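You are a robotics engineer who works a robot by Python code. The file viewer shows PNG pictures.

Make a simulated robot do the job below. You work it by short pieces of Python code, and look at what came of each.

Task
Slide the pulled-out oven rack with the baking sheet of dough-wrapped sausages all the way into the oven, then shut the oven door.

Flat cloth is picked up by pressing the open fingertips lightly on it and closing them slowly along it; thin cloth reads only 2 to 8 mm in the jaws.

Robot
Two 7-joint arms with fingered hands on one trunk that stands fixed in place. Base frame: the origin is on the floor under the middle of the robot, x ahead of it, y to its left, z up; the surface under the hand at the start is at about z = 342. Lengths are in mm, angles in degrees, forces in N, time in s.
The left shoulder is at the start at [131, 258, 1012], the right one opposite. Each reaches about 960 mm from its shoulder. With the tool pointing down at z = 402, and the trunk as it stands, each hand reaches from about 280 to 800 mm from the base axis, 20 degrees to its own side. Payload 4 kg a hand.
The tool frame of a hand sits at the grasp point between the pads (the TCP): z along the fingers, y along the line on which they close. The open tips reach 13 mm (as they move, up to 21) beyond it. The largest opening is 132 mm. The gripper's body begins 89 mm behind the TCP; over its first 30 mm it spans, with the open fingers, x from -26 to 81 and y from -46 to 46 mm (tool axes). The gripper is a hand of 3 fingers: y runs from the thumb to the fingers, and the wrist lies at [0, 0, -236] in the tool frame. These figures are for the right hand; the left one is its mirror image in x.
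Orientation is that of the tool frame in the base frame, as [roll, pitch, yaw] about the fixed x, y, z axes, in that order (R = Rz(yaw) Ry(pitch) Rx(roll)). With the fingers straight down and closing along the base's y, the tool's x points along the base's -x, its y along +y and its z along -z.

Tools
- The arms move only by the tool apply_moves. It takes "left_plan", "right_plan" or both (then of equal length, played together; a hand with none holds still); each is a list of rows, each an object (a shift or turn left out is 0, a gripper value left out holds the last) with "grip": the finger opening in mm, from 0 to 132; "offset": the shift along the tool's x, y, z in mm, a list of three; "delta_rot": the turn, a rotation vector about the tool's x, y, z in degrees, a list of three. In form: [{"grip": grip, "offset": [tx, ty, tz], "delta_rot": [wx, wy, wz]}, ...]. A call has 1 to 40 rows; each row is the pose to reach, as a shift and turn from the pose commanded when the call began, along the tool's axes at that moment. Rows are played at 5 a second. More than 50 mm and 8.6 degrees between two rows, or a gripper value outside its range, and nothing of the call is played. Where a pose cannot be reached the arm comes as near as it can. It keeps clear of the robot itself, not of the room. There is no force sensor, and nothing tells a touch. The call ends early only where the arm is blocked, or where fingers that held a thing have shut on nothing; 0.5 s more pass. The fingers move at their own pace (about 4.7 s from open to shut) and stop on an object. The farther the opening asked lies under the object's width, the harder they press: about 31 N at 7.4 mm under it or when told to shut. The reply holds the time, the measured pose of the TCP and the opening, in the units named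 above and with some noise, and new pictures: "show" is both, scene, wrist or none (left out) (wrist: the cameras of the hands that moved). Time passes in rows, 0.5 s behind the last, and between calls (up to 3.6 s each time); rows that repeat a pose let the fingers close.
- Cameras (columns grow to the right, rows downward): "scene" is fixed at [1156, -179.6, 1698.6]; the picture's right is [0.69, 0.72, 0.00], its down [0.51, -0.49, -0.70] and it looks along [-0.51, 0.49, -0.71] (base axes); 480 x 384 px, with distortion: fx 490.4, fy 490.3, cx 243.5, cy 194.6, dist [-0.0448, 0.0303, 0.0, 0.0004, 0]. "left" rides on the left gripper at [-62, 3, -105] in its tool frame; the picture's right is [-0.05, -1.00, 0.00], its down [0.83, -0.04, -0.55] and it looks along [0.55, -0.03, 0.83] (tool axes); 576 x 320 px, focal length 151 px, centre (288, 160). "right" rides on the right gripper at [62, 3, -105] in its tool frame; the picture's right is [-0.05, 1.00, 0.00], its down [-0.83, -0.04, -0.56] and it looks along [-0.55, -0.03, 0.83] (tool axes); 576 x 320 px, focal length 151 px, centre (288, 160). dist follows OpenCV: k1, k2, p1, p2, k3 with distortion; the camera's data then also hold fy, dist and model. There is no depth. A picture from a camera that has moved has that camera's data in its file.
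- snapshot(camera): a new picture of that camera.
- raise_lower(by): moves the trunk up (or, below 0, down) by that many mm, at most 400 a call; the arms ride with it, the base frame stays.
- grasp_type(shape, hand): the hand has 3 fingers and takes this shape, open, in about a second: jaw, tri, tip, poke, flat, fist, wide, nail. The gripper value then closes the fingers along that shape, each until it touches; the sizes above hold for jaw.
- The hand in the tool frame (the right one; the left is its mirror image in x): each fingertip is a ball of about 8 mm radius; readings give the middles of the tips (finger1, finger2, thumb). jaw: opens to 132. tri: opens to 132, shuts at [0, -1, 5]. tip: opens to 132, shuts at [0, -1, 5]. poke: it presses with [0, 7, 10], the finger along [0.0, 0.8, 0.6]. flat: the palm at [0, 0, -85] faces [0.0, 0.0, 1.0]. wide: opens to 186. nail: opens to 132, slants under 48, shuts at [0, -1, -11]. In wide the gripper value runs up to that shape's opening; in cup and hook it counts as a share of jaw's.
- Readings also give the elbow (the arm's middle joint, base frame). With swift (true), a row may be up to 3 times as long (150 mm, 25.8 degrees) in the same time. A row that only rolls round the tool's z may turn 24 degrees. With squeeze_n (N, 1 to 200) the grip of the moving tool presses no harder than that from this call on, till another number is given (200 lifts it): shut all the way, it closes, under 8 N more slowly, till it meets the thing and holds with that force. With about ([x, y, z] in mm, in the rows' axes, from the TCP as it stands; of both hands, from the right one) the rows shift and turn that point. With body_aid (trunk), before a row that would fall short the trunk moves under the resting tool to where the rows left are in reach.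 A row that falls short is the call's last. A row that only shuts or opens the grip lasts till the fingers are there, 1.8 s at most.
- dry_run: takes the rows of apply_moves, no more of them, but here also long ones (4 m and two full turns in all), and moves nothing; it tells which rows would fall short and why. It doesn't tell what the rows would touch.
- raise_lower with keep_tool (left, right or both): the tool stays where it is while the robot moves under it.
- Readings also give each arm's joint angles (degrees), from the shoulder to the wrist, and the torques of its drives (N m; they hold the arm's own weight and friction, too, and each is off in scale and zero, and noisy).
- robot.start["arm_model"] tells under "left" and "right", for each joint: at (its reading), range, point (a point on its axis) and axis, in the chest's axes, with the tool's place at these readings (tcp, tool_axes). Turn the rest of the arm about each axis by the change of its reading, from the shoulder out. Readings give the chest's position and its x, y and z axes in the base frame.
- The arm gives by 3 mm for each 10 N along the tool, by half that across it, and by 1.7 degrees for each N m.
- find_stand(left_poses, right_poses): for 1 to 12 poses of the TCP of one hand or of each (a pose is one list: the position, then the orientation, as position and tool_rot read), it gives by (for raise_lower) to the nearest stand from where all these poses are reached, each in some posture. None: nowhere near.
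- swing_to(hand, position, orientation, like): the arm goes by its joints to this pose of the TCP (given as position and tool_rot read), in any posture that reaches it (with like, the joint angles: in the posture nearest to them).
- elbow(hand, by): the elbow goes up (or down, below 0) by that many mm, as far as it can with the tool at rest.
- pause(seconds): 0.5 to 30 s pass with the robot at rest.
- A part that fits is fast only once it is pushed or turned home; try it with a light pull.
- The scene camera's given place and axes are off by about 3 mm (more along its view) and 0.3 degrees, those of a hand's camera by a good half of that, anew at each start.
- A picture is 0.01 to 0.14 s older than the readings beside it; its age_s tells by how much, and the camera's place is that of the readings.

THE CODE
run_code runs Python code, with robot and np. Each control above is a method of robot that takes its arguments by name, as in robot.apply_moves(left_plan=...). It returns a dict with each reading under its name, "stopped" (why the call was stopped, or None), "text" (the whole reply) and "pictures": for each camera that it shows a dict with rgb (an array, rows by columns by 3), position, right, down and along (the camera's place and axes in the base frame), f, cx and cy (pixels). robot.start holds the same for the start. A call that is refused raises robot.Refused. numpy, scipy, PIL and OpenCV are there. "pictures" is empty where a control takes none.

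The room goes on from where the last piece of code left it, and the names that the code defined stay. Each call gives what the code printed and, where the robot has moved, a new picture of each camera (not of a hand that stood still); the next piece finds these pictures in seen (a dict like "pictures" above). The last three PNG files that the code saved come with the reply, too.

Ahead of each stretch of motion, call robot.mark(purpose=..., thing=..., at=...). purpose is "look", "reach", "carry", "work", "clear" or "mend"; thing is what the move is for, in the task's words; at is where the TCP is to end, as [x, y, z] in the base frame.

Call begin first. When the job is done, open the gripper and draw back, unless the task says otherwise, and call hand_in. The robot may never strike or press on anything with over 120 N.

Request:
begin()

```text
The code runs in /workdir/runs/start0.
clock: 0.0
left_position: [268.4, 408.9, 1028.4]
left_tool_rot: [-180.0, -0.2, 179.9]
left_gripper_width: 132.1
left_shape: jaw
left_fingertips: [[-12.5, 73.3, 5.9], [11.9, 74.4, 5.8], [-0.2, -74.1, 4.6]]
left_joint angles: [86.4, 138.3, -30.5, 129.4, -47.4, 106.6, -82.2]
left_joint torques: [-3.1, 4.41, 6.64, -5.74, 0.71, -0.01, 0.07]
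left_elbow: [-77.1, 496.8, 1139.3]
right_position: [601.2, 86.2, 1045.0]
right_tool_rot: [-179.8, 0.0, 179.9]
right_gripper_width: 131.7
right_shape: jaw
right_fingertips: [[12.0, 73.6, 5.0], [-12.5, 73.9, 5.4], [-0.3, -74.7, 4.8]]
right_joint angles: [127.9, 0.6, -67.3, 76.6, 101.7, -115.3, -8.2]
right_joint torques: [23.59, 3.19, 7.93, -0.33, -0.91, -0.39, -0.05]
right_elbow: [452.6, -231.8, 1120.0]
trunk travel left (down, up): [-75.0, 386.0]
chest position: [99.3, 1.5, 1025.8]
chest axes: [[0.9276, -0.0004, -0.3735], [-0.0004, 1.0, -0.002], [0.3735, 0.002, 0.9276]]
at 0 s; pictures: scene, right, left
```

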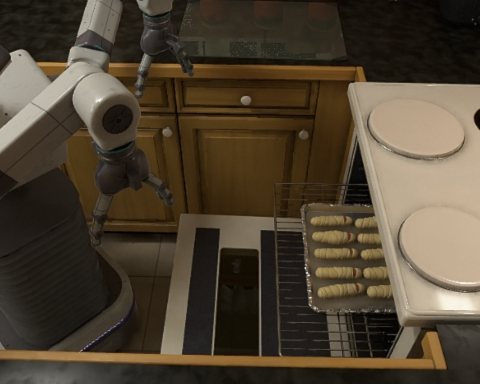

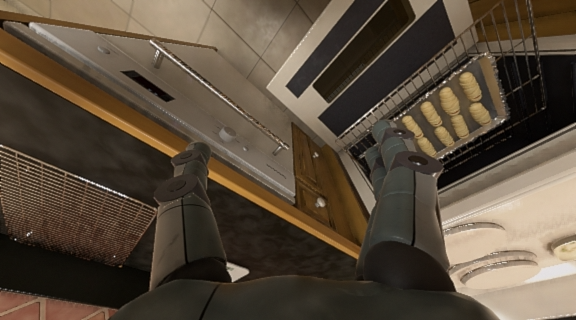

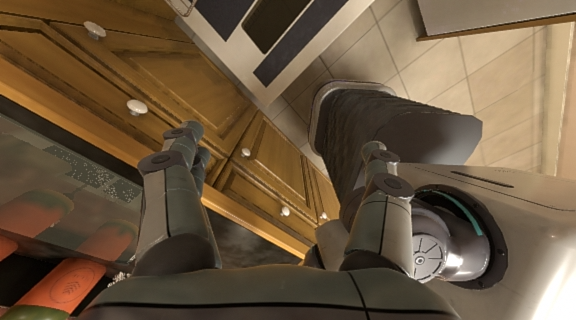

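```python
import cv2, json
from PIL import Image
S=robot.start
print(S.keys())
for k,v in S['pictures'].items():
    print(k,{a:(b if a!='rgb' else b.shape) for a,b in v.items()})
print(json.dumps(S['arm_model'],default=lambda x:np.array(x).tolist()))
for k,v in S['pictures'].items():
    Image.fromarray(v['rgb']).resize((v['rgb'].shape[1]*3,v['rgb'].shape[0]*3),Image.LANCZOS).save(f'{k}0.png')
```

```text
dict_keys(['stopped', 'text', 'clock', 'left_position', 'left_tool_rot', 'left_gripper_width', 'left_shape', 'left_fingertips', 'left_joint angles', 'left_joint torques', 'left_elbow', 'right_position', 'right_tool_rot', 'right_gripper_width', 'right_shape', 'right_fingertips', 'right_joint angles', 'right_joint torques', 'right_elbow', 'trunk travel left (down, up)', 'chest position', 'chest axes', 'pictures', 'arm_model'])
scene {'position': array([1156. , -179.6, 1698.6]), 'right': array([0.6947, 0.7193, 0.    ]), 'down': array([ 0.5119, -0.4944, -0.7025]), 'along': array([-0.5053,  0.4881, -0.7116]), 'f': 490.4, 'cx': 243.5, 'cy': 194.6, 'fy': 490.3, 'dist': array([-0.0448,  0.0303,  0.    ,  0.0004,  0.    ]), 'model': 'radial', 'age_s': 0.016, 'rgb': (384, 480, 3)}
right {'position': array([ 541.3,   88.9, 1148.8]), 'right': array([ 0.051 ,  0.9987, -0.0018]), 'down': array([ 0.8319, -0.0414,  0.5534]), 'along': array([ 0.5526, -0.0298, -0.8329]), 'f': 151.1, 'cx': 288.0, 'cy': 160.0, 'age_s': 0.025, 'rgb': (320, 576, 3)}
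left {'position': array([ 330.4,  413.4, 1133.5]), 'right': array([ 5.200e-02, -9.987e-01, -6.000e-04]), 'down': array([-0.8292, -0.0435,  0.5573]), 'along': array([-0.5566, -0.0285, -0.8303]), 'f': 151.1, 'cx': 288.0, 'cy': 160.0, 'age_s': 0.027, 'rgb': (320, 576, 3)}
{"left": {"at": [86.44, 138.27, -30.48, 129.43, -47.38, 106.61, -82.22], "range": [[-66.0, 170.0], [-23.0, 147.0], [-147.0, 147.0], [2.0, 144.0], [-164.0, 164.0], [-115.0, 115.0], [-172.0, 172.0]], "point": [[35.1, 182.7, 0.0], [35.1, 256.2, 0.1], [-40.9, 324.0, 4.7], [-205.9, 494.0, 41.7], [-124.3, 502.1, 133.7], [63.1, 404.4, 287.7], [83.8, 404.5, 236.7]], "axis": [[0.0007, -1.0, -0.0018], [0.0577, -0.0018, 0.9983], [0.7455, -0.6651, -0.0442], [0.543, 0.6445, -0.5383], [-0.7721, 0.131, -0.6219], [0.1247, 0.9907, 0.0539], [-0.3765, -0.003, 0.9264]], "slides": [false, false, false, false, false, false, false], "tcp": [152.0, 405.1, 68.7], "tool_axes": [[-0.9264, 0.0004, -0.3765], [-0.0007, 1.0, 0.003], [0.3765, 0.003, -0.9264]]}, "right": {"at": [127.95, 0.63, -67.34, 76.6, 101.71, -115.26, -8.15], "range": [[-66.0, 170.0], [-23.0, 147.0], [-147.0, 147.0], [2.0, 144.0], [-164.0, 164.0], [-115.0, 115.0], [-172.0, 172.0]], "point": [[35.4, -186.6, -0.7], [35.5, -260.2, -0.8], [115.5, -261.3, 62.2], [295.1, -235.0, 219.0], [315.8, -135.5, 288.8], [364.7, 81.7, 425.8], [385.4, 81.8, 374.9]], "axis": [[0.0007, -1.0, -0.0018], [0.6185, 0.0019, -0.7858], [0.7858, -0.0115, 0.6184], [-0.5738, -0.3869, 0.7219], [-0.0427, 0.8943, 0.4454], [0.9173, -0.1416, 0.3721], [0.3762, 0.0023, -0.9265]], "slides": [false, false, false, false, false, false, false], "tcp": [453.6, 82.3, 206.8], "tool_axes": [[-0.9265, -0.0002, -0.3762], [-0.0011, 1.0, 0.0021], [0.3762, 0.0023, -0.9265]]}}
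at 0 s; pictures: scene0.png, right0.png, left0.png
```

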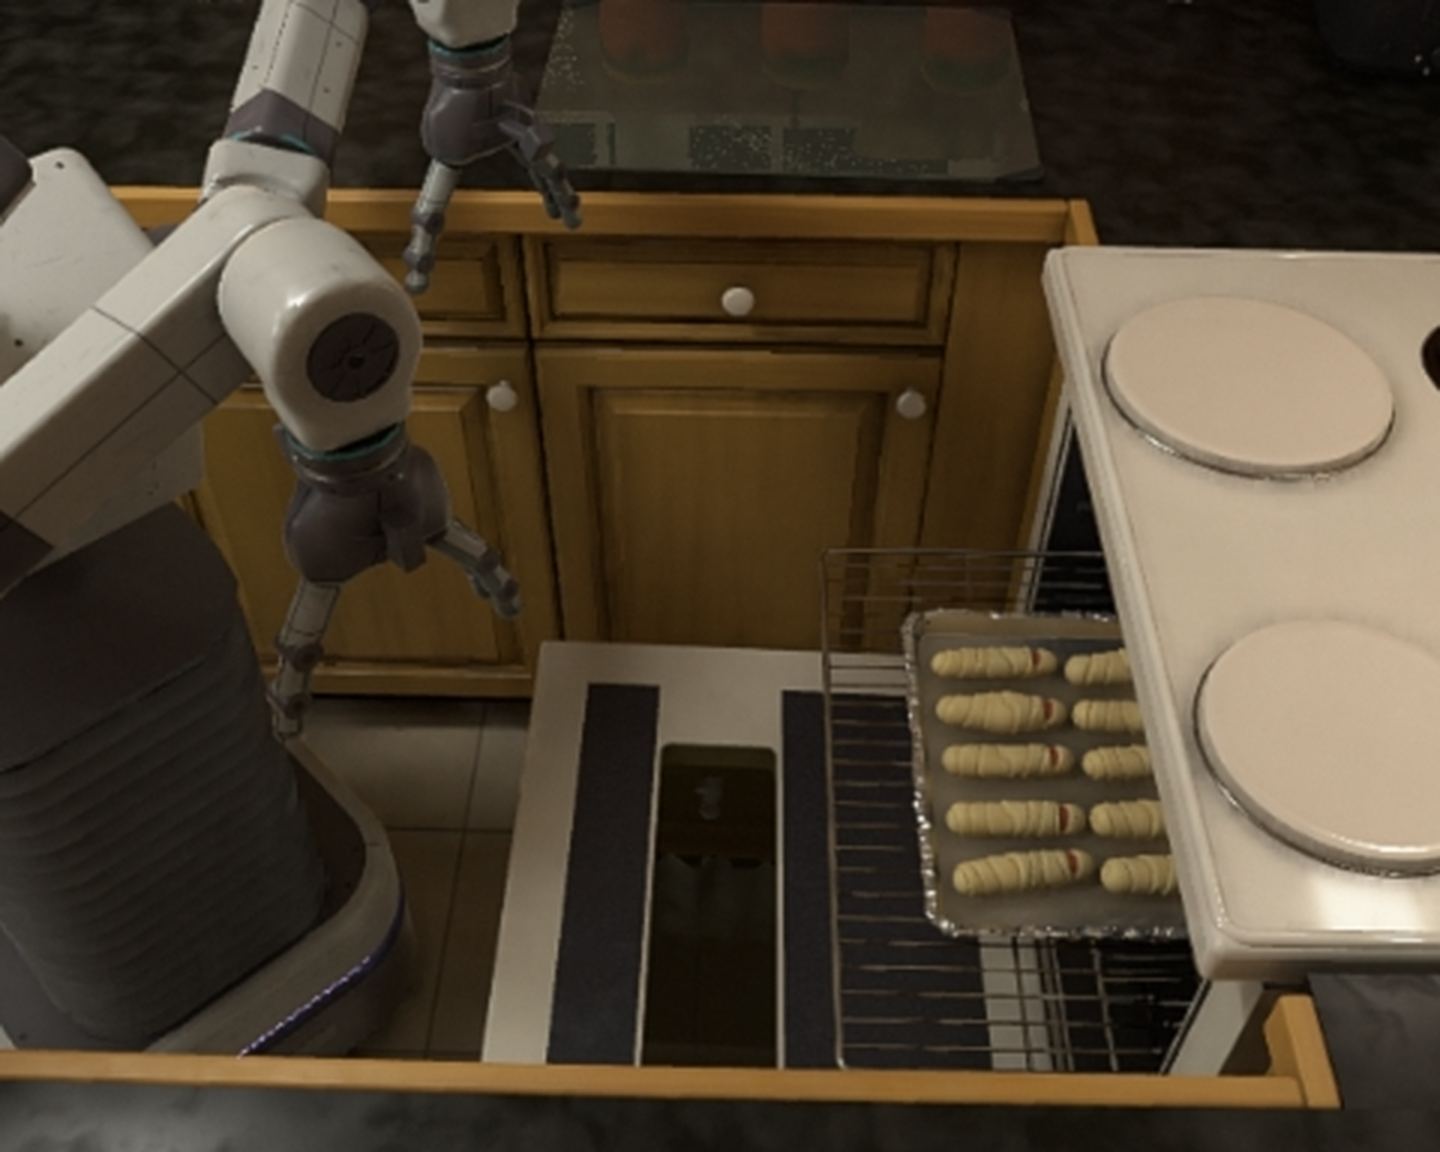

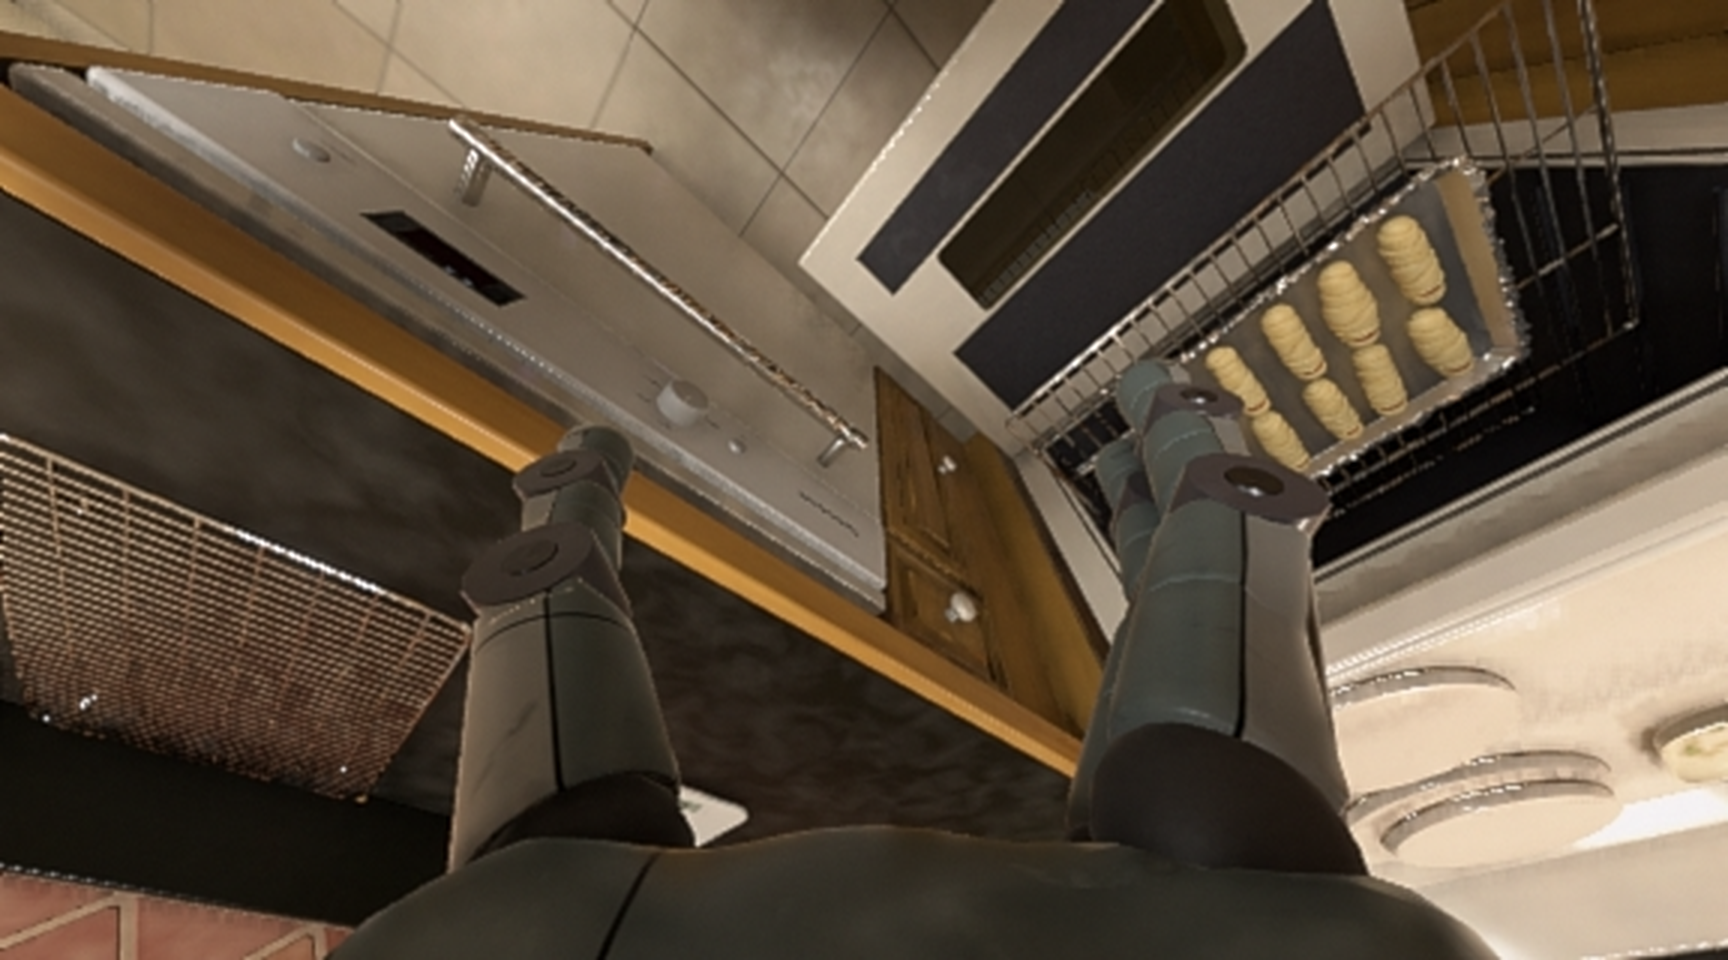

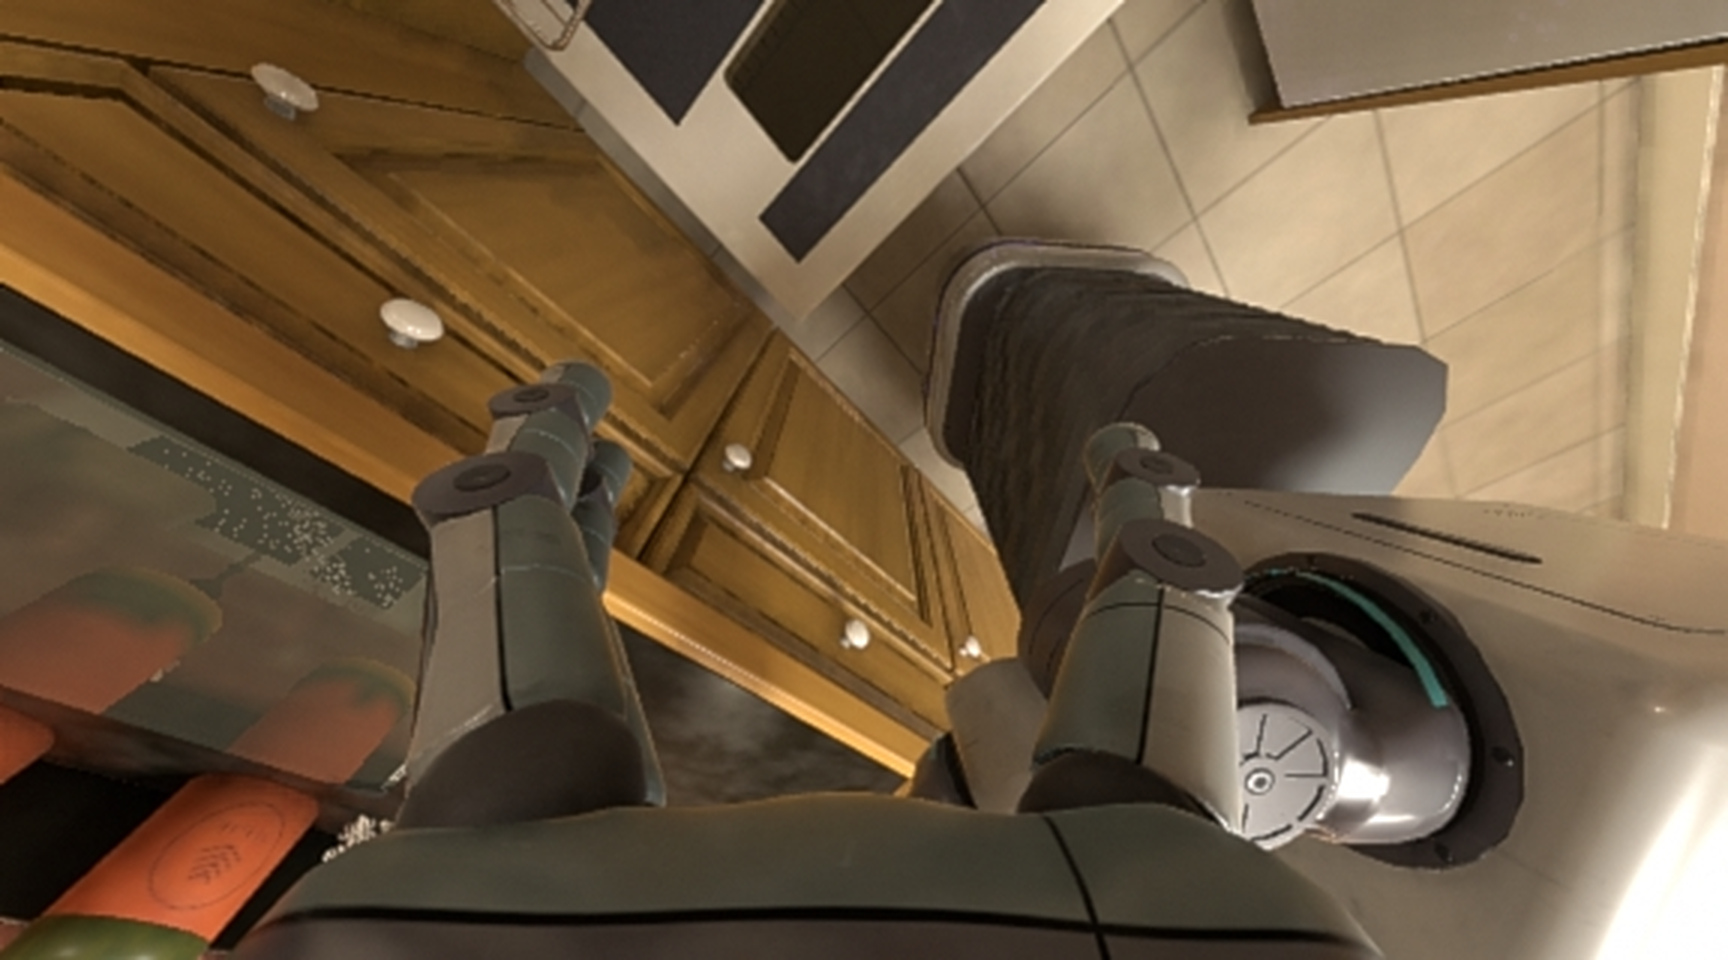

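```python
from scipy.spatial.transform import Rotation as Rot
np.set_printoptions(precision=1,suppress=True,linewidth=160)
def ray(c,uv):
    u,v=uv
    if 'dist' in c:
        K=np.array([[c['f'],0,c['cx']],[0,c['fy'],c['cy']],[0,0,1]])
        x,y=cv2.undistortPoints(np.array([[[u,v]]],float),K,np.array(c['dist'],float))[0,0]
    else:
        x=(u-c['cx'])/c['f'];y=(v-c['cy'])/c['f']
    d=x*np.array(c['right'])+y*np.array(c['down'])+np.array(c['along'])
    return np.array(c['position'],float),d/np.linalg.norm(d)
def proj(c,P):
    d=np.array(P,float)-c['position']
    z=d@c['along'];x=d@c['right']/z;y=d@c['down']/z
    if 'dist' in c:
        k1,k2,p1,p2,k3=c['dist'];r2=x*x+y*y
        s=1+k1*r2+k2*r2*r2+k3*r2**3
        x,y=x*s+2*p1*x*y+p2*(r2+2*x*x),y*s+p1*(r2+2*y*y)+2*p2*x*y
    return np.array([c['cx']+c['f']*x,c['cy']+c.get('fy',c['f'])*y])
def tri(*obs):
    A=np.zeros((3,3));b=np.zeros(3);rs=[ray(c,uv) for c,uv in obs]
    for o,d in rs:
        M=np.eye(3)-np.outer(d,d);A+=M;b+=M@o
    P=np.linalg.solve(A,b)
    return P,[round(float(np.linalg.norm(np.cross(P-o,d))),1) for o,d in rs]
def onz(c,uv,z):
    o,d=ray(c,uv);return o+d*(z-o[2])/d[2]
def crop(c,box,s,name,gain=1.0,step=10):
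    x0,y0,x1,y1=box
    im=c['rgb'][y0:y1,x0:x1].astype(float)
    im=np.clip(255*(im/255)**(1/gain),0,255).astype(np.uint8)
    im=cv2.resize(im,None,fx=s,fy=s,interpolation=cv2.INTER_CUBIC)
    for x in range((x0//step+1)*step,x1,step):
        cv2.line(im,(int((x-x0)*s),0),(int((x-x0)*s),8),(0,255,0),1);cv2.putText(im,str(x),(int((x-x0)*s)-12,20),0,0.4,(0,255,0),1)
    for y in range((y0//step+1)*step,y1,step):
        cv2.line(im,(0,int((y-y0)*s)),(8,int((y-y0)*s)),(0,255,0),1);cv2.putText(im,str(y),(10,int((y-y0)*s)+4),0,0.4,(0,255,0),1)
    Image.fromarray(im).save(name)
P0=S['pictures'];sc,rc,lc=P0['scene'],P0['right'],P0['left']
t=lambda x,y:(x/3,y/3)
for n,obs in {
 'door far corner':[(sc,t(541,644)),(lc,t(800,320))],
 'strip1a':[(sc,t(588,684)),(lc,t(800,263))],
 'strip1b':[(sc,t(659,686)),(lc,t(760,217))],
 'strip2a':[(sc,t(781,690)),(lc,t(678,126)),(rc,t(1322,-8))],
 'rack far':[(sc,t(826,552)),(lc,t(560,48))],
 'rack near':[(sc,t(840,1066)),(rc,t(1008,420))],
 'tray far':[(sc,t(912,615)),(rc,t(1470,162))],
 'saus1':[(sc,t(935,662)),(rc,t(1395,220))],
 'knob':[(sc,t(738,300)),(lc,t(412,320))],
 'knob2':[(sc,t(911,403)),(lc,t(283,88))],
 'knob3':[(sc,t(502,396)),(lc,t(738,457))],
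}.items(): print(n,*tri(*obs))
for n,uv in {'dn':(802,263),'s1':(858,257),'s1b':(893,295),'s2':(955,353),'edge':(995,0)}.items(): print(n,onz(rc,t(*uv),342))
crop(sc,(240,150,440,384),5,'a.png',1.5)
crop(rc,(320,0,576,220),5,'b.png',1.5)
```

```text
door far corner [121.5 504.6 358.5] [6.7, 6.7]
strip1a [209.5 503.6 357.9] [5.0, 5.0]
strip1b [269.8 562.1 357.8] [3.6, 3.6]
strip2a [373.6 666.3 348.4] [4.6, 4.5, 5.6]
rack far [409.2 684.1 595.1] [0.6, 0.6]
rack near [822.  266.7 592.9] [1.7, 1.7]
tray far [557.  650.6 633.7] [0.0, 0.0]
saus1 [603.9 633.2 612.2] [1.8, 1.8]
knob [231.  723.8 811.1] [1.3, 1.3]
knob2 [363.4 866.3 672.7] [0.0, 0.0]
knob3 [ 47.5 543.1 680. ] [4.5, 4.5]
dn [649.6 -18.8 342. ]
s1 [645.5  72.4 342. ]
s1b [706.1 127.8 342. ]
s2 [810.5 237.7 342. ]
edge [363.1 260.9 342. ]
at 0 s; pictures: a.png, b.png
```

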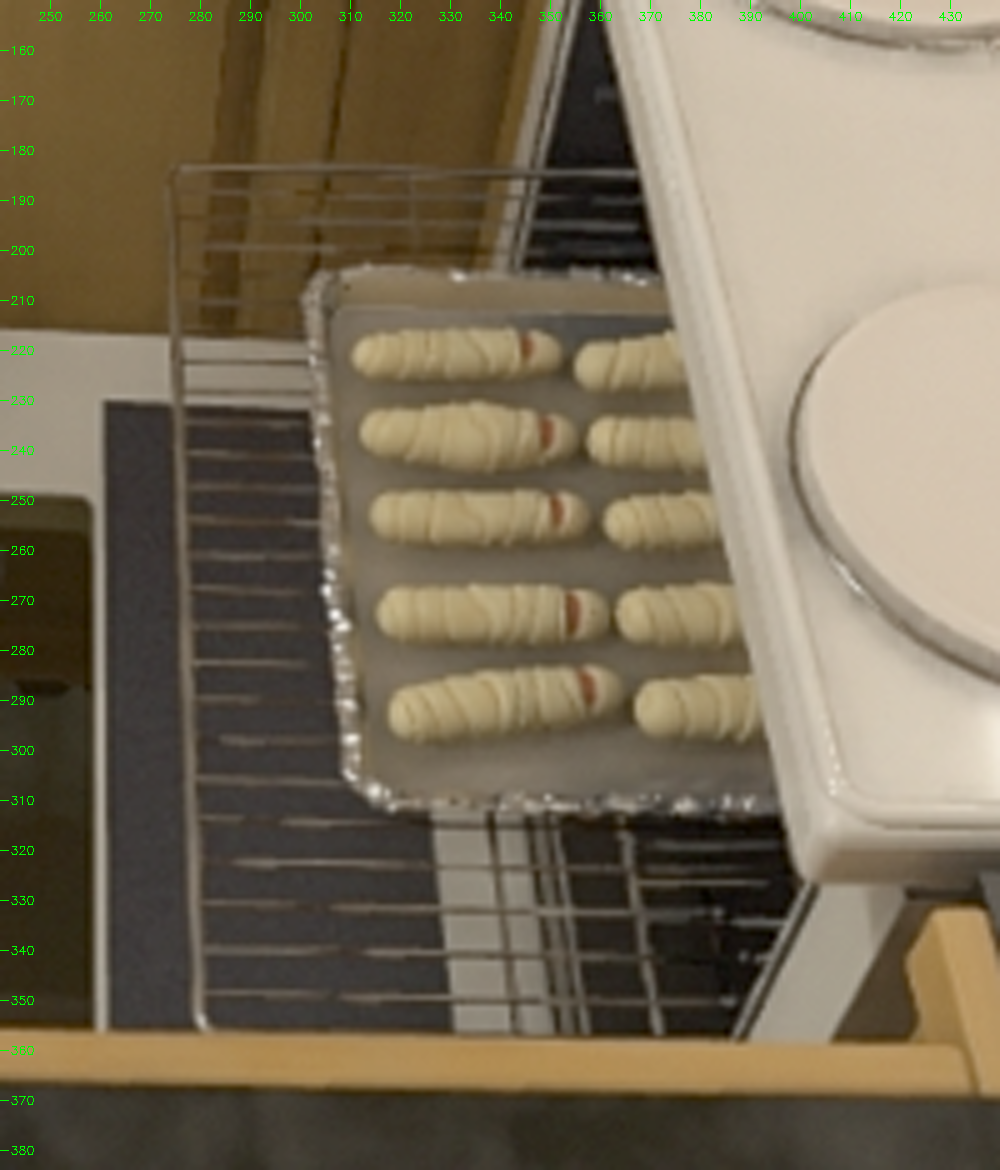

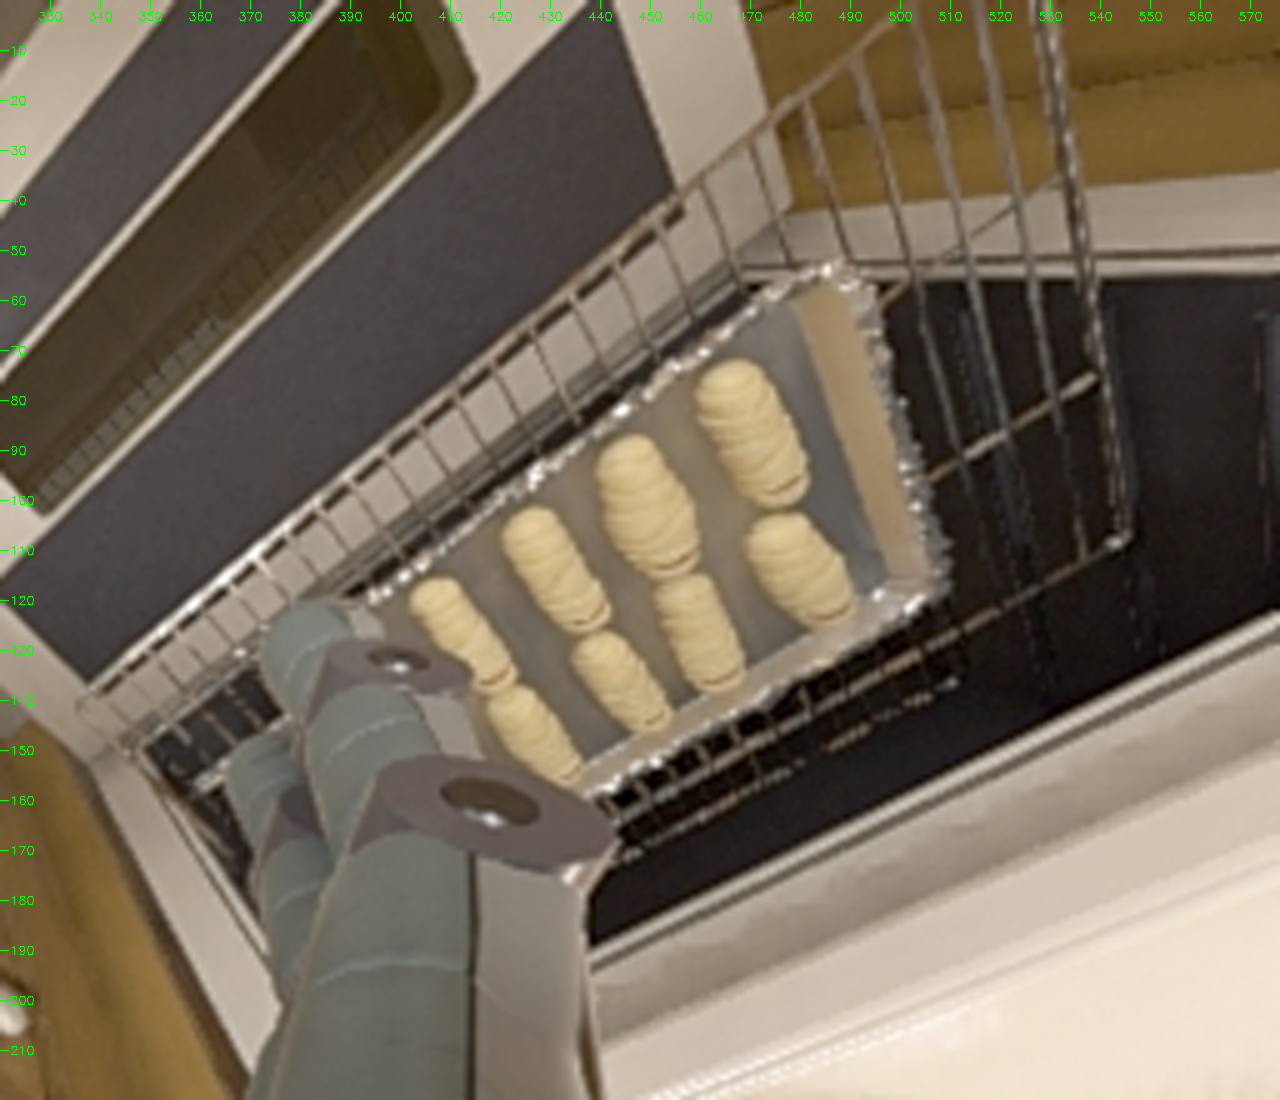

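```python
Q=Rot.from_euler('z',45,degrees=True).as_matrix()
W=lambda p:Q@np.array(p,float)   # room->base
Rm=lambda p:Q.T@np.array(p,float)
def onp(c,uv,ax,val):
    o,d=ray(c,uv);o=Rm(o);d=Rm(d);return o+d*(val-o[ax])/d[ax]
for k in ['left_position','right_position','left_elbow','right_elbow','chest position']: print(k,Rm(S[k]))
print('shoulders',Rm([131,258,1012]),Rm([131,-258,1012]))
print('cams',Rm(sc['position']),Rm(rc['position']),Rm(lc['position']))
print('rack back-left',onp(rc,(545,108),2,594),'crossbar',onp(rc,(539,75),2,594),onp(rc,(531,36),2,594))
print('rack front',[onp(sc,uv,2,594) for uv in [(274.3,187),(275.5,230),(277,280),(280,352)]])
print('rack front r',[onp(rc,uv,2,594) for uv in [(338,140),(400,86),(460,35),(490,11)]])
print('tray',[onp(sc,uv,2,620) for uv in [(301,208),(309,305),(320,311),(390,311)]],[onp(rc,uv,2,620) for uv in [(490,53),(508,118),(440,159),(395,119)]])
print('door z342 sc',[onp(sc,uv,2,342) for uv in [t(541,644),t(482,1060),(326,313),(337,313),(345,313),(349,313)]])
print('door z342 rc',[onp(rc,uv,2,342) for uv in [t(802,263),t(995,0),(457,42),(478,42),(470,2),(337,136),(333,147)]])
print('door z342 lc',[onp(lc,uv,2,342) for uv in [t(800,320),t(1122,0),t(530,45)]])
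for z in (880,900,915,930):
    print(z,'stove top sc',[onp(sc,uv,2,z) for uv in [t(1048,252),t(1210,950)]],'rc',[onp(rc,uv,2,z) for uv in [t(1330,665),t(1700,500)]])
    print('  counter L sc',onp(sc,t(700,198),2,z),'lc',onp(lc,t(200,350),2,z),'R sc',onp(sc,t(700,1068),2,z),'rc',onp(rc,t(300,310),2,z))
crop(rc,(230,60,400,270),5,'a.png',1.6)
crop(lc,(140,0,420,170),5,'b.png',1.6)
crop(sc,(0,150,240,384),5,'c.png',1.8)
```

```text
left_position [ 478.9   99.3 1028.4]
right_position [ 486.1 -364.2 1045. ]
left_elbow [ 296.8  405.8 1139.3]
right_elbow [ 156.1 -483.9 1120. ]
chest position [  71.3  -69.2 1025.8]
shoulders [ 275.1   89.8 1012. ] [ -89.8 -275.1 1012. ]
cams [ 690.4 -944.4 1698.6] [ 445.6 -319.9 1148.8] [ 525.9   58.7 1133.5]
rack back-left [1223.9  188.5  594. ] crossbar [1068.6  187.3  594. ] [920.7 184.5 594. ]
rack front [array([769.9, 182. , 594. ]), array([768.7,   0.6, 594. ]), array([ 767.7, -177. ,  594. ]), array([ 768.8, -386. ,  594. ])]
rack front r [array([ 776.8, -386.2,  594. ]), array([ 769.9, -125.5,  594. ]), array([768.4,  50. , 594. ]), array([771.3, 119.2, 594. ])]
tray [array([846.1,  66.6, 620. ]), array([ 844.8, -270. ,  620. ]), array([ 871.1, -287.1,  620. ]), array([1047.5, -284.8,  620. ])] [array([861.9,  77.1, 620. ]), array([1137.8,   73.2,  620. ]), array([1147.4, -151.9,  620. ]), array([ 845.1, -196.2,  620. ])]
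door z342 sc [array([432.9, 285.2, 342. ]), array([ 433.6, -269.5,  342. ]), array([ 935.9, -124.6,  342. ]), array([ 970.6, -124.1,  342. ]), array([ 995.9, -123.8,  342. ]), array([1008.5, -123.6,  342. ])]
door z342 rc [array([ 446. , -472.7,  342. ]), array([441.2, -72.2, 342. ]), array([931.7, 202.2, 342. ]), array([997.2, 261.4, 342. ]), array([833.2, 274.2, 342. ]), array([ 902.3, -404.3,  342. ]), array([ 942.5, -465.6,  342. ])]
door z342 lc [array([447.8, 276.2, 342. ]), array([ 447.2, -296.6,  342. ]), array([915.5, 283.6, 342. ])]
880 stove top sc [array([989.2, 340.7, 880. ]), array([ 984.5, -455.8,  880. ])] rc [array([1046.4, -308.8,  880. ]), array([1029.5,  -56.1,  880. ])]
  counter L sc [634.1 437.5 880. ] lc [716.6 392.4 880. ] R sc [ 665.3 -539.6  880. ] rc [ 247.9 -582.4  880. ]
900 stove top sc [array([981.9, 309.3, 900. ]), array([ 977.3, -467.7,  900. ])] rc [array([1001.7, -309.7,  900. ]), array([986. , -75.7, 900. ])]
  counter L sc [635.5 403.7 900. ] lc [701.5 366.1 900. ] R sc [ 665.9 -549.5  900. ] rc [ 262.7 -562.9  900. ]
915 stove top sc [array([976.4, 285.7, 915. ]), array([ 971.9, -476.7,  915. ])] rc [array([ 968.1, -310.3,  915. ]), array([953.4, -90.4, 915. ])]
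  counter L sc [636.5 378.4 915. ] lc [690.2 346.4 915. ] R sc [ 666.4 -556.9  915. ] rc [ 273.7 -548.2  915. ]
930 stove top sc [array([970.9, 262.2, 930. ]), array([ 966.5, -485.6,  930. ])] rc [array([ 934.6, -310.9,  930. ]), array([ 920.9, -105.1,  930. ])]
  counter L sc [637.5 353.1 930. ] lc [679.  326.6 930. ] R sc [ 666.9 -564.3  930. ] rc [ 284.7 -533.6  930. ]
at 0 s; pictures: a.png, b.png, c.png
```

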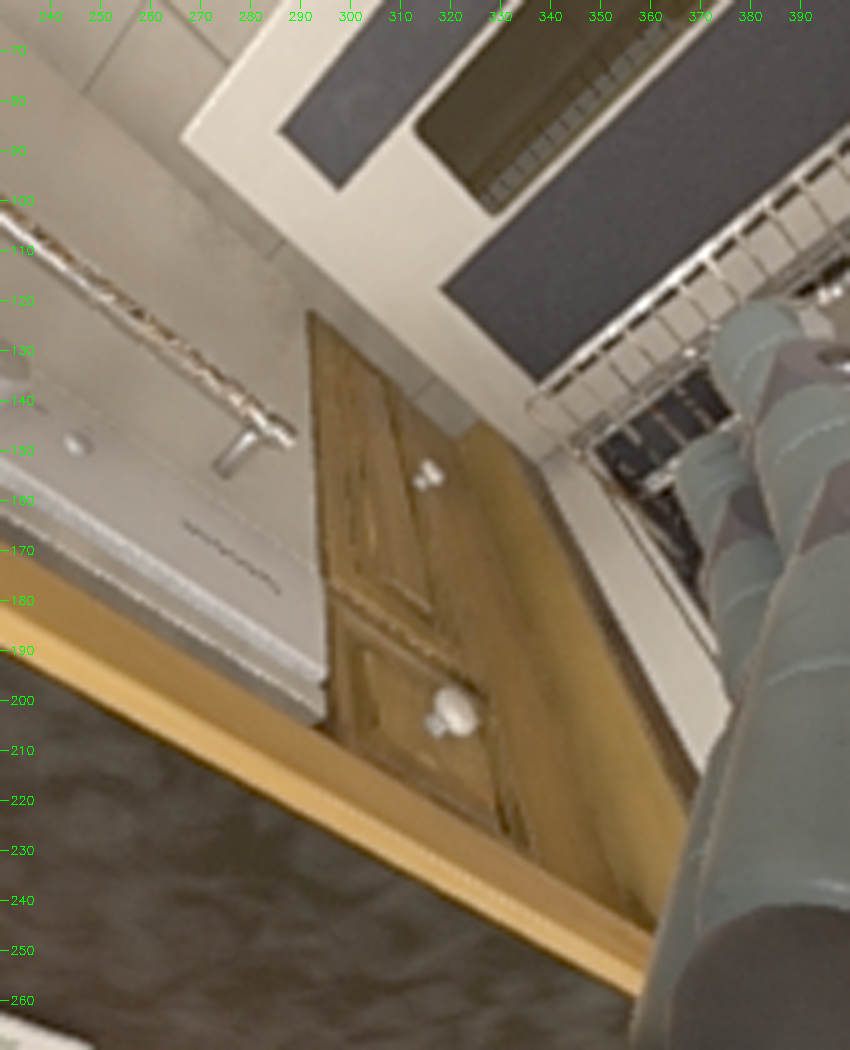

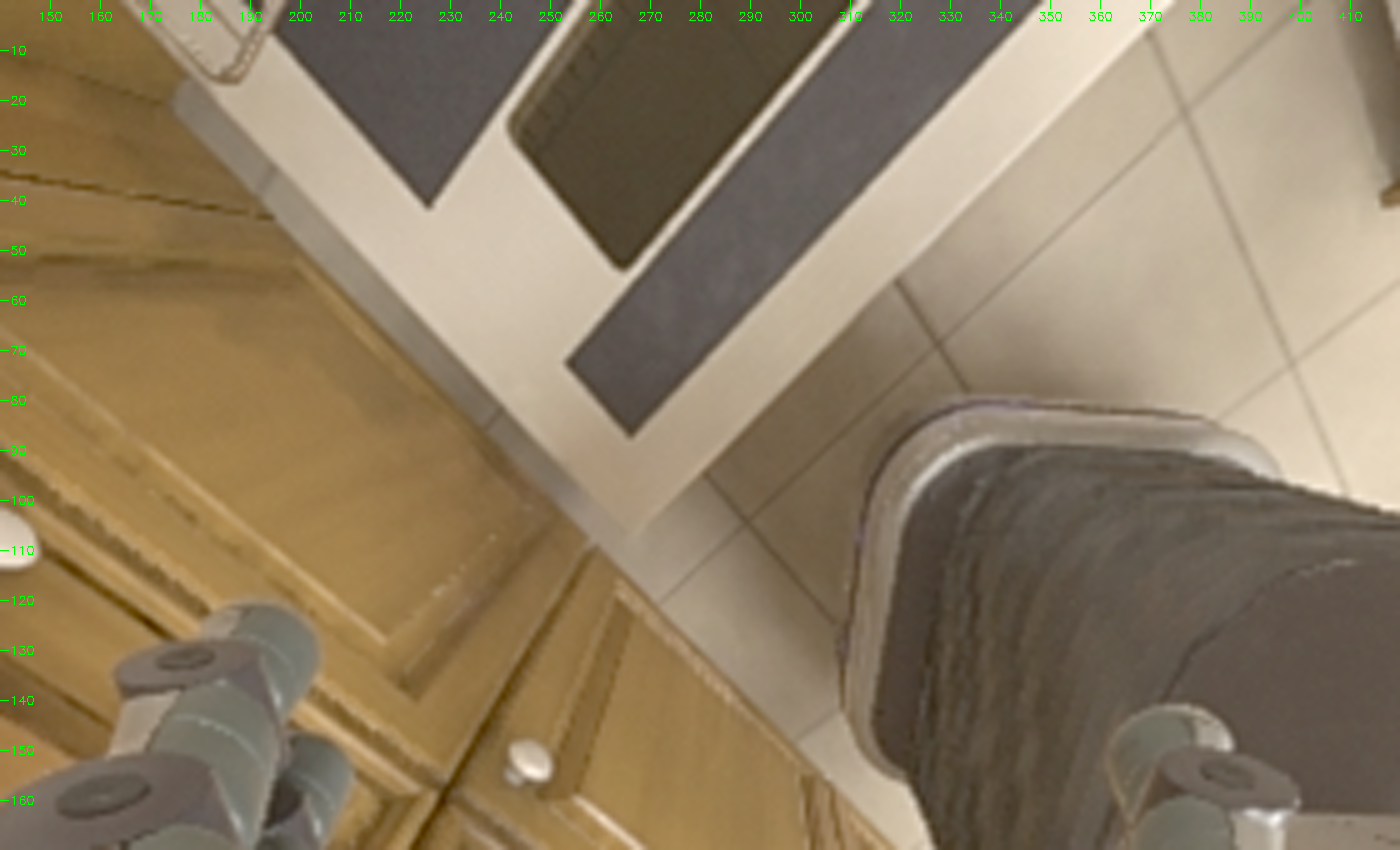

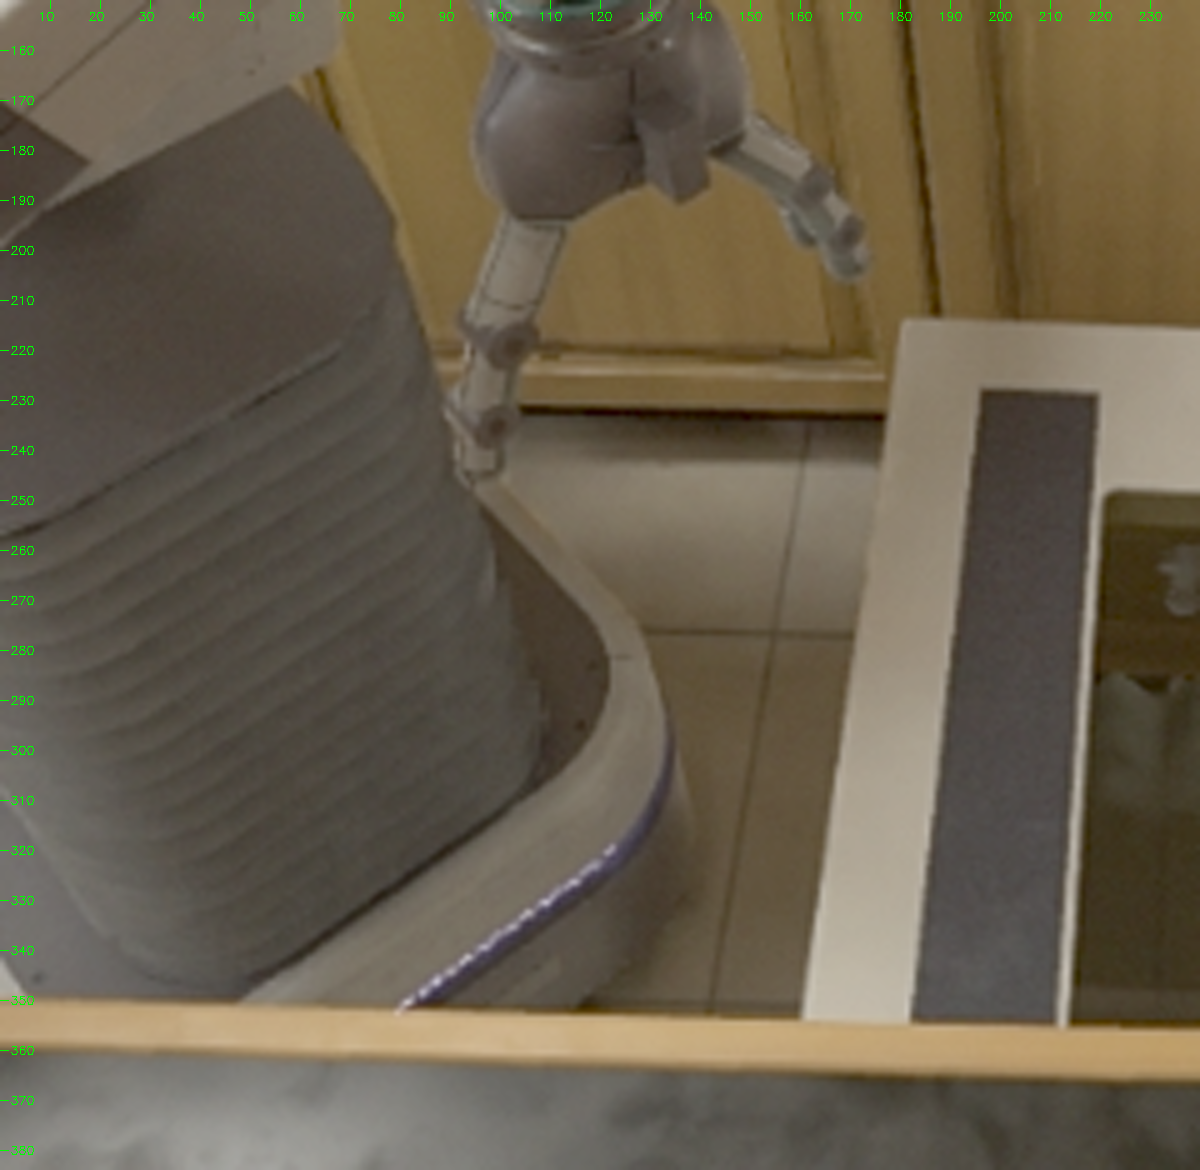

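```python
from scipy.optimize import least_squares
AM=S['arm_model']
def fk(q,st,hand='left'):
    m=AM[hand];R=np.eye(3);T=np.zeros(3);pts=[]
    for i in range(7):
        p=np.array(m['point'][i]);ax=np.array(m['axis'][i]);ax=ax/np.linalg.norm(ax)
        pts.append(R@p+T)
        Ri=Rot.from_rotvec(ax*np.radians(q[i]-m['at'][i])).as_matrix()
        T=R@(p-Ri@p)+T;R=R@Ri
    C=np.array(st['chest axes']).T;c=np.array(st['chest position'])
    return C@(R@np.array(m['tcp'])+T)+c, C@R@np.array(m['tool_axes']).T, np.array([C@p+c for p in pts])
p,R,pts=fk(S['left_joint angles'],S);print(p,R,pts,sep='\n')
print(np.linalg.norm(pts[3]-pts[1]),np.linalg.norm(pts[5]-pts[3]))
def Rtool(pitch,yaw=0,roll=0):
    # room frame: z pitched down by 'pitch' from +a, y along +b
    R0=np.array([[0,0,1],[0,1,0],[-1,0,0]],float)
    return Q@Rot.from_euler('z',yaw,degrees=True).as_matrix()@Rot.from_euler('y',pitch,degrees=True).as_matrix()@R0@Rot.from_euler('z',roll,degrees=True).as_matrix()
eul=lambda R:Rot.from_matrix(R).as_euler('xyz',degrees=True)
mat=lambda e:Rot.from_euler('xyz',e,degrees=True).as_matrix()
def rows(p0,R0,poses):
    out=[]
    for P,R,g in poses:
        r={'offset':[float(x) for x in R0.T@(P-p0)],'delta_rot':[float(x) for x in Rot.from_matrix(R0.T@R).as_rotvec(degrees=True)]}
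        if g is not None:r['grip']=float(g)
        out.append(r)
    return out
p0=np.array(S['left_position']);R0=mat(S['left_tool_rot'])
r=robot.dry_run(left_plan=rows(p0,R0,[(W([700,-60,620]),Rtool(25),0),(W([1030,-60,594]),Rtool(25),0),(W([410,120,500]),Rtool(35),0),(W([410,140,280]),Rtool(25),0),(W([465,140,265]),Rtool(25),0)]))
print(r)
```

```text
[ 265.9  406.9 1031.9]
[[-1. -0.  0.]
 [-0.  1.  0.]
 [-0.  0. -1.]]
[[ 131.8  184.2 1012.3]
 [ 131.8  257.7 1012.3]
 [  63.   325.5 1044.9]
 [ -76.3  495.5 1140.6]
 [  33.7  503.9 1195.4]
 [ 265.3  406.7 1268.3]
 [ 265.4  406.7 1213.2]]
341.115783745359 375.3642036452655
{'stopped': None, 'text': 'left hand would fall short: row 1, 2, 3, 4, 5 (row 1: joint 4 at its end (1 is at the shoulder); short by 339.0 mm and 54.0 degrees; another posture of the arm reaches the last pose; with body_aid the robot looks for a place from which the rows are in reach)\nleft fingertips at the last pose, as now bent (base frame): [[187.0, 486.0, 275.0], [180.0, 479.0, 254.0], [288.0, 377.0, 265.0]]', 'left hand would fall short': 'row 1, 2, 3, 4, 5 (row 1: joint 4 at its end (1 is at the shoulder); short by 339.0 mm and 54.0 degrees; another posture of the arm reaches the last pose; with body_aid the robot looks for a place from which the rows are in reach)', 'left fingertips at the last pose, as now bent (base frame)': [[187.0, 486.0, 275.0], [180.0, 479.0, 254.0], [288.0, 377.0, 265.0]], 'pictures': {}}
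at 0 s; pictures: scene
```

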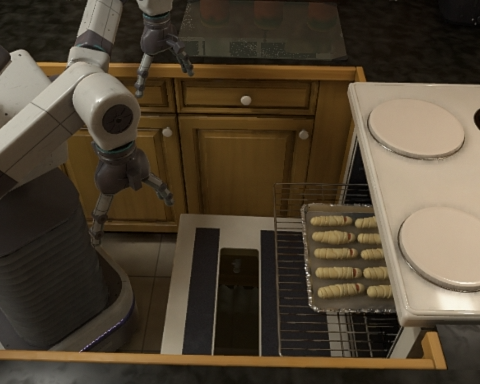

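```python
lo,hi=np.array(AM['left']['range']).T
def swivel(pts):
    s,e,w=pts[1],pts[3],pts[5];n=(w-s)/np.linalg.norm(w-s)
    u=np.array([0,0,-1.])+0.6*W([-1,0,0]);u=u-n*(u@n);u/=np.linalg.norm(u);v=np.cross(n,u)
    return np.degrees(np.arctan2((e-s)@v,(e-s)@u))
def ik(P,R,q0,st,sw=None):
    def f(q):
        p,Rr,pts=fk(q,st)
        r=[*(p-P),*(5*Rot.from_matrix(Rr@R.T).as_rotvec(degrees=True))]
        if sw is not None:r.append(((swivel(pts)-sw+180)%360-180))
        else: r+=list(0.02*(q-q0))
        return r
    s=least_squares(f,np.clip(q0,lo+.1,hi-.1),bounds=(lo,hi))
    return s.x,np.linalg.norm(s.fun[:6])
for name,P,R in [('pre',[700,-60,625],Rtool(25)),('touch',[760,-60,594],Rtool(25)),('in',[1020,-60,594],Rtool(25)),('under',[465,140,270],Rtool(25)),('shut',[940,100,850],Rtool(30))]:
    print(name)
    for sw in (-30,0,30,60,90,120):
        q,e=ik(W(P),R,np.array([10,30,0,70,0,0,0.]),S,sw)
        pts=fk(q,S)[2]
        print('  ',sw,q,round(e,1),'elbow',Rm(pts[3]),'wrist',Rm(pts[5]))
```

```text
pre
   -30 [  0.7 -23.   27.3 129.9 156.4  36.6 -74.5] 2.0 elbow [128.8  66.6 705.1] wrist [487.8 -60.9 725.4]
   0 [ -0.1 -21.9  26.5 130.2 155.7  37.  -72.8] 0.0 elbow [129.2  74.1 704.4] wrist [485.8 -60.  725. ]
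   30 [ -5.5   5.4  13.7 131.4 148.2  55.  -43.3] 0.0 elbow [213.5 206.8 698.1] wrist [485.8 -60.  725. ]
   60 [ -5.   33.2   2.5 130.9 151.5  71.8 -20.3] 0.0 elbow [337.7 291.4 744.8] wrist [485.9 -60.  725. ]
   90 [  6.8  59.8 -16.9 129.3 161.4  85.1   2.2] 0.0 elbow [467.9 305.3 831.9] wrist [485.9 -60.1 725. ]
   120 [ 25.1  69.6 -40.5 128.1 164.   89.7  14.4] 11.2 elbow [518.1 286.4 876.2] wrist [480.2 -56.2 714.1]
touch
   -30 [ 14.1 -23.   23.2 105.7 -51.7 -29.7 128.2] 2.5 elbow [180.3  12.5 693.7] wrist [548.4 -59.7 694.2]
   0 [ 10.1 -16.3  17.6 105.8 -53.3 -33.9 137.2] 0.0 elbow [188.6  53.5 684.3] wrist [545.8 -60.1 693.9]
   30 [  3.1   8.8   1.6 106.2 -49.7 -49.7 160.2] 0.0 elbow [258.3 180.8 684.2] wrist [545.8 -60.1 693.9]
   60 [  2.1  26.   -8.3 107.6 -42.8 -60.  172. ] 5.0 elbow [326.  243.4 712.3] wrist [547.6 -59.6 698.3]
   90 [  2.5  30.6 -10.4 109.1 -38.6 -62.9 172. ] 15.3 elbow [346.  255.8 723.2] wrist [551.3 -58.8 707.1]
   120 [ 27.8  67.2 -40.6 116.7 164.   80.2  14.4] 12.7 elbow [519.3 276.9 865.3] wrist [539.7 -56.1 681.5]
in
   -30 [ 58.1  -2.9  49.5  57.  -49.5 -18.2 112.6] 0.0 elbow [434.9 -60.9 750.6] wrist [805.8 -60.1 693.9]
   0 [ 46.5   9.1  24.4  57.6 -45.  -26.4 137.8] 0.0 elbow [439.8  19.  721.7] wrist [805.8 -60.1 693.9]
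   30 [ 40.3  24.9   0.   59.  -35.5 -34.2 159.3] 0.0 elbow [467.   99.5 730.3] wrist [805.8 -60.1 693.9]
   60 [ 40.1  37.6 -18.7  61.4 -25.3 -39.5 172. ] 5.3 elbow [497.6 148.2 760.4] wrist [806.7 -59.  699. ]
   90 [ 41.2  42.5 -25.3  64.  -17.9 -41.9 172. ] 17.5 elbow [510.9 164.2 777.2] wrist [809.7 -56.9 710.4]
   120 [ 43.   46.7 -31.4  65.7 -11.7 -43.3 172. ] 28.8 elbow [522.9 175.  793.9] wrist [813.7 -55.5 720.2]
under
   -30 [  6.3 -23.   55.1  47.7 -17.7  47.9  97. ] 22.8 elbow [150.3  60.  696.3] wrist [251.2 147.8 343. ]
   0 [ -5.9 -23.   34.4  63.8   7.6  36.9  84.5] 0.9 elbow [104.8  94.9 716.9] wrist [251.  140.  368.9]
   30 [-15.1 -10.6  12.   71.2  45.8  38.8  63.4] 0.0 elbow [111.5 173.7 725.3] wrist [250.8 139.9 370. ]
   60 [-17.4   5.5  -7.7  74.2  75.3  50.1  52.2] 0.0 elbow [161.9 242.7 729.7] wrist [250.8 139.9 370. ]
   90 [-12.2  21.2 -29.3  74.5  97.4  65.   51. ] 0.0 elbow [240.9 276.6 729.4] wrist [250.8 139.9 370. ]
   120 [  1.1  32.6 -56.3  73.2 117.6  79.6  56. ] 0.0 elbow [326.  265.8 725. ] wrist [250.8 139.9 370. ]
shut
   -30 [ 58.5   2.4  45.7 107.7 -16.2 -73.6  75.7] 0.0 elbow [457.3 -40.8 754.5] wrist [735.4  99.9 968.2]
   0 [ 38.8  19.3  33.4 110.   -3.5 -75.6  99.7] 0.0 elbow [449.6  96.8 719.1] wrist [735.3  99.9 968.2]
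   30 [ 19.9  39.2  27.2 112.2   8.1 -72.4 123.8] 0.0 elbow [449.1 234.3 757.2] wrist [735.3  99.9 968.2]
   60 [ -4.7  59.6  31.1 113.8  16.9 -64.5 148. ] 0.0 elbow [455.8 334.5 858.9] wrist [735.3  99.9 968.2]
   90 [-59.9  74.   68.2 114.4  21.1 -53.9 172. ] 0.5 elbow [467.4 370.2 991. ] wrist [735.5 100.  968.5]
   120 [-66.   74.7  73.6 114.2  22.7 -53.5 172. ] 5.7 elbow [ 470.1  368.9 1000.9] wrist [738.1  99.1 971.7]
at 0 s; pictures: none, as the robot has not moved
```

```python
def avg(cam,n=6):
    ps=[robot.snapshot(camera=cam)['pictures'][cam] for _ in range(n)]
    c=dict(ps[0]);c['rgb']=np.mean([p['rgb'] for p in ps],0).astype(np.uint8)
    for k in ('position','right','down','along'):c[k]=np.mean([p[k] for p in ps],0)
    return c
sc0=avg('scene');lc0=avg('left');rc0=avg('right')
crop(sc0,(170,30,390,200),6,'a.png',1.6)
crop(lc0,(0,20,330,300),4,'b.png',1.4,20)
crop(rc0,(420,20,576,260),5,'c.png',2.0)
print(lc0['position'],lc['position'],lc0['along']*1000,lc['along']*1000)
```

```text
[ 330.4  413.4 1133.5] [ 330.4  413.4 1133.5] [-556.6  -28.5 -830.3] [-556.6  -28.5 -830.3]
at 0 s; pictures: a.png, b.png, c.png
```

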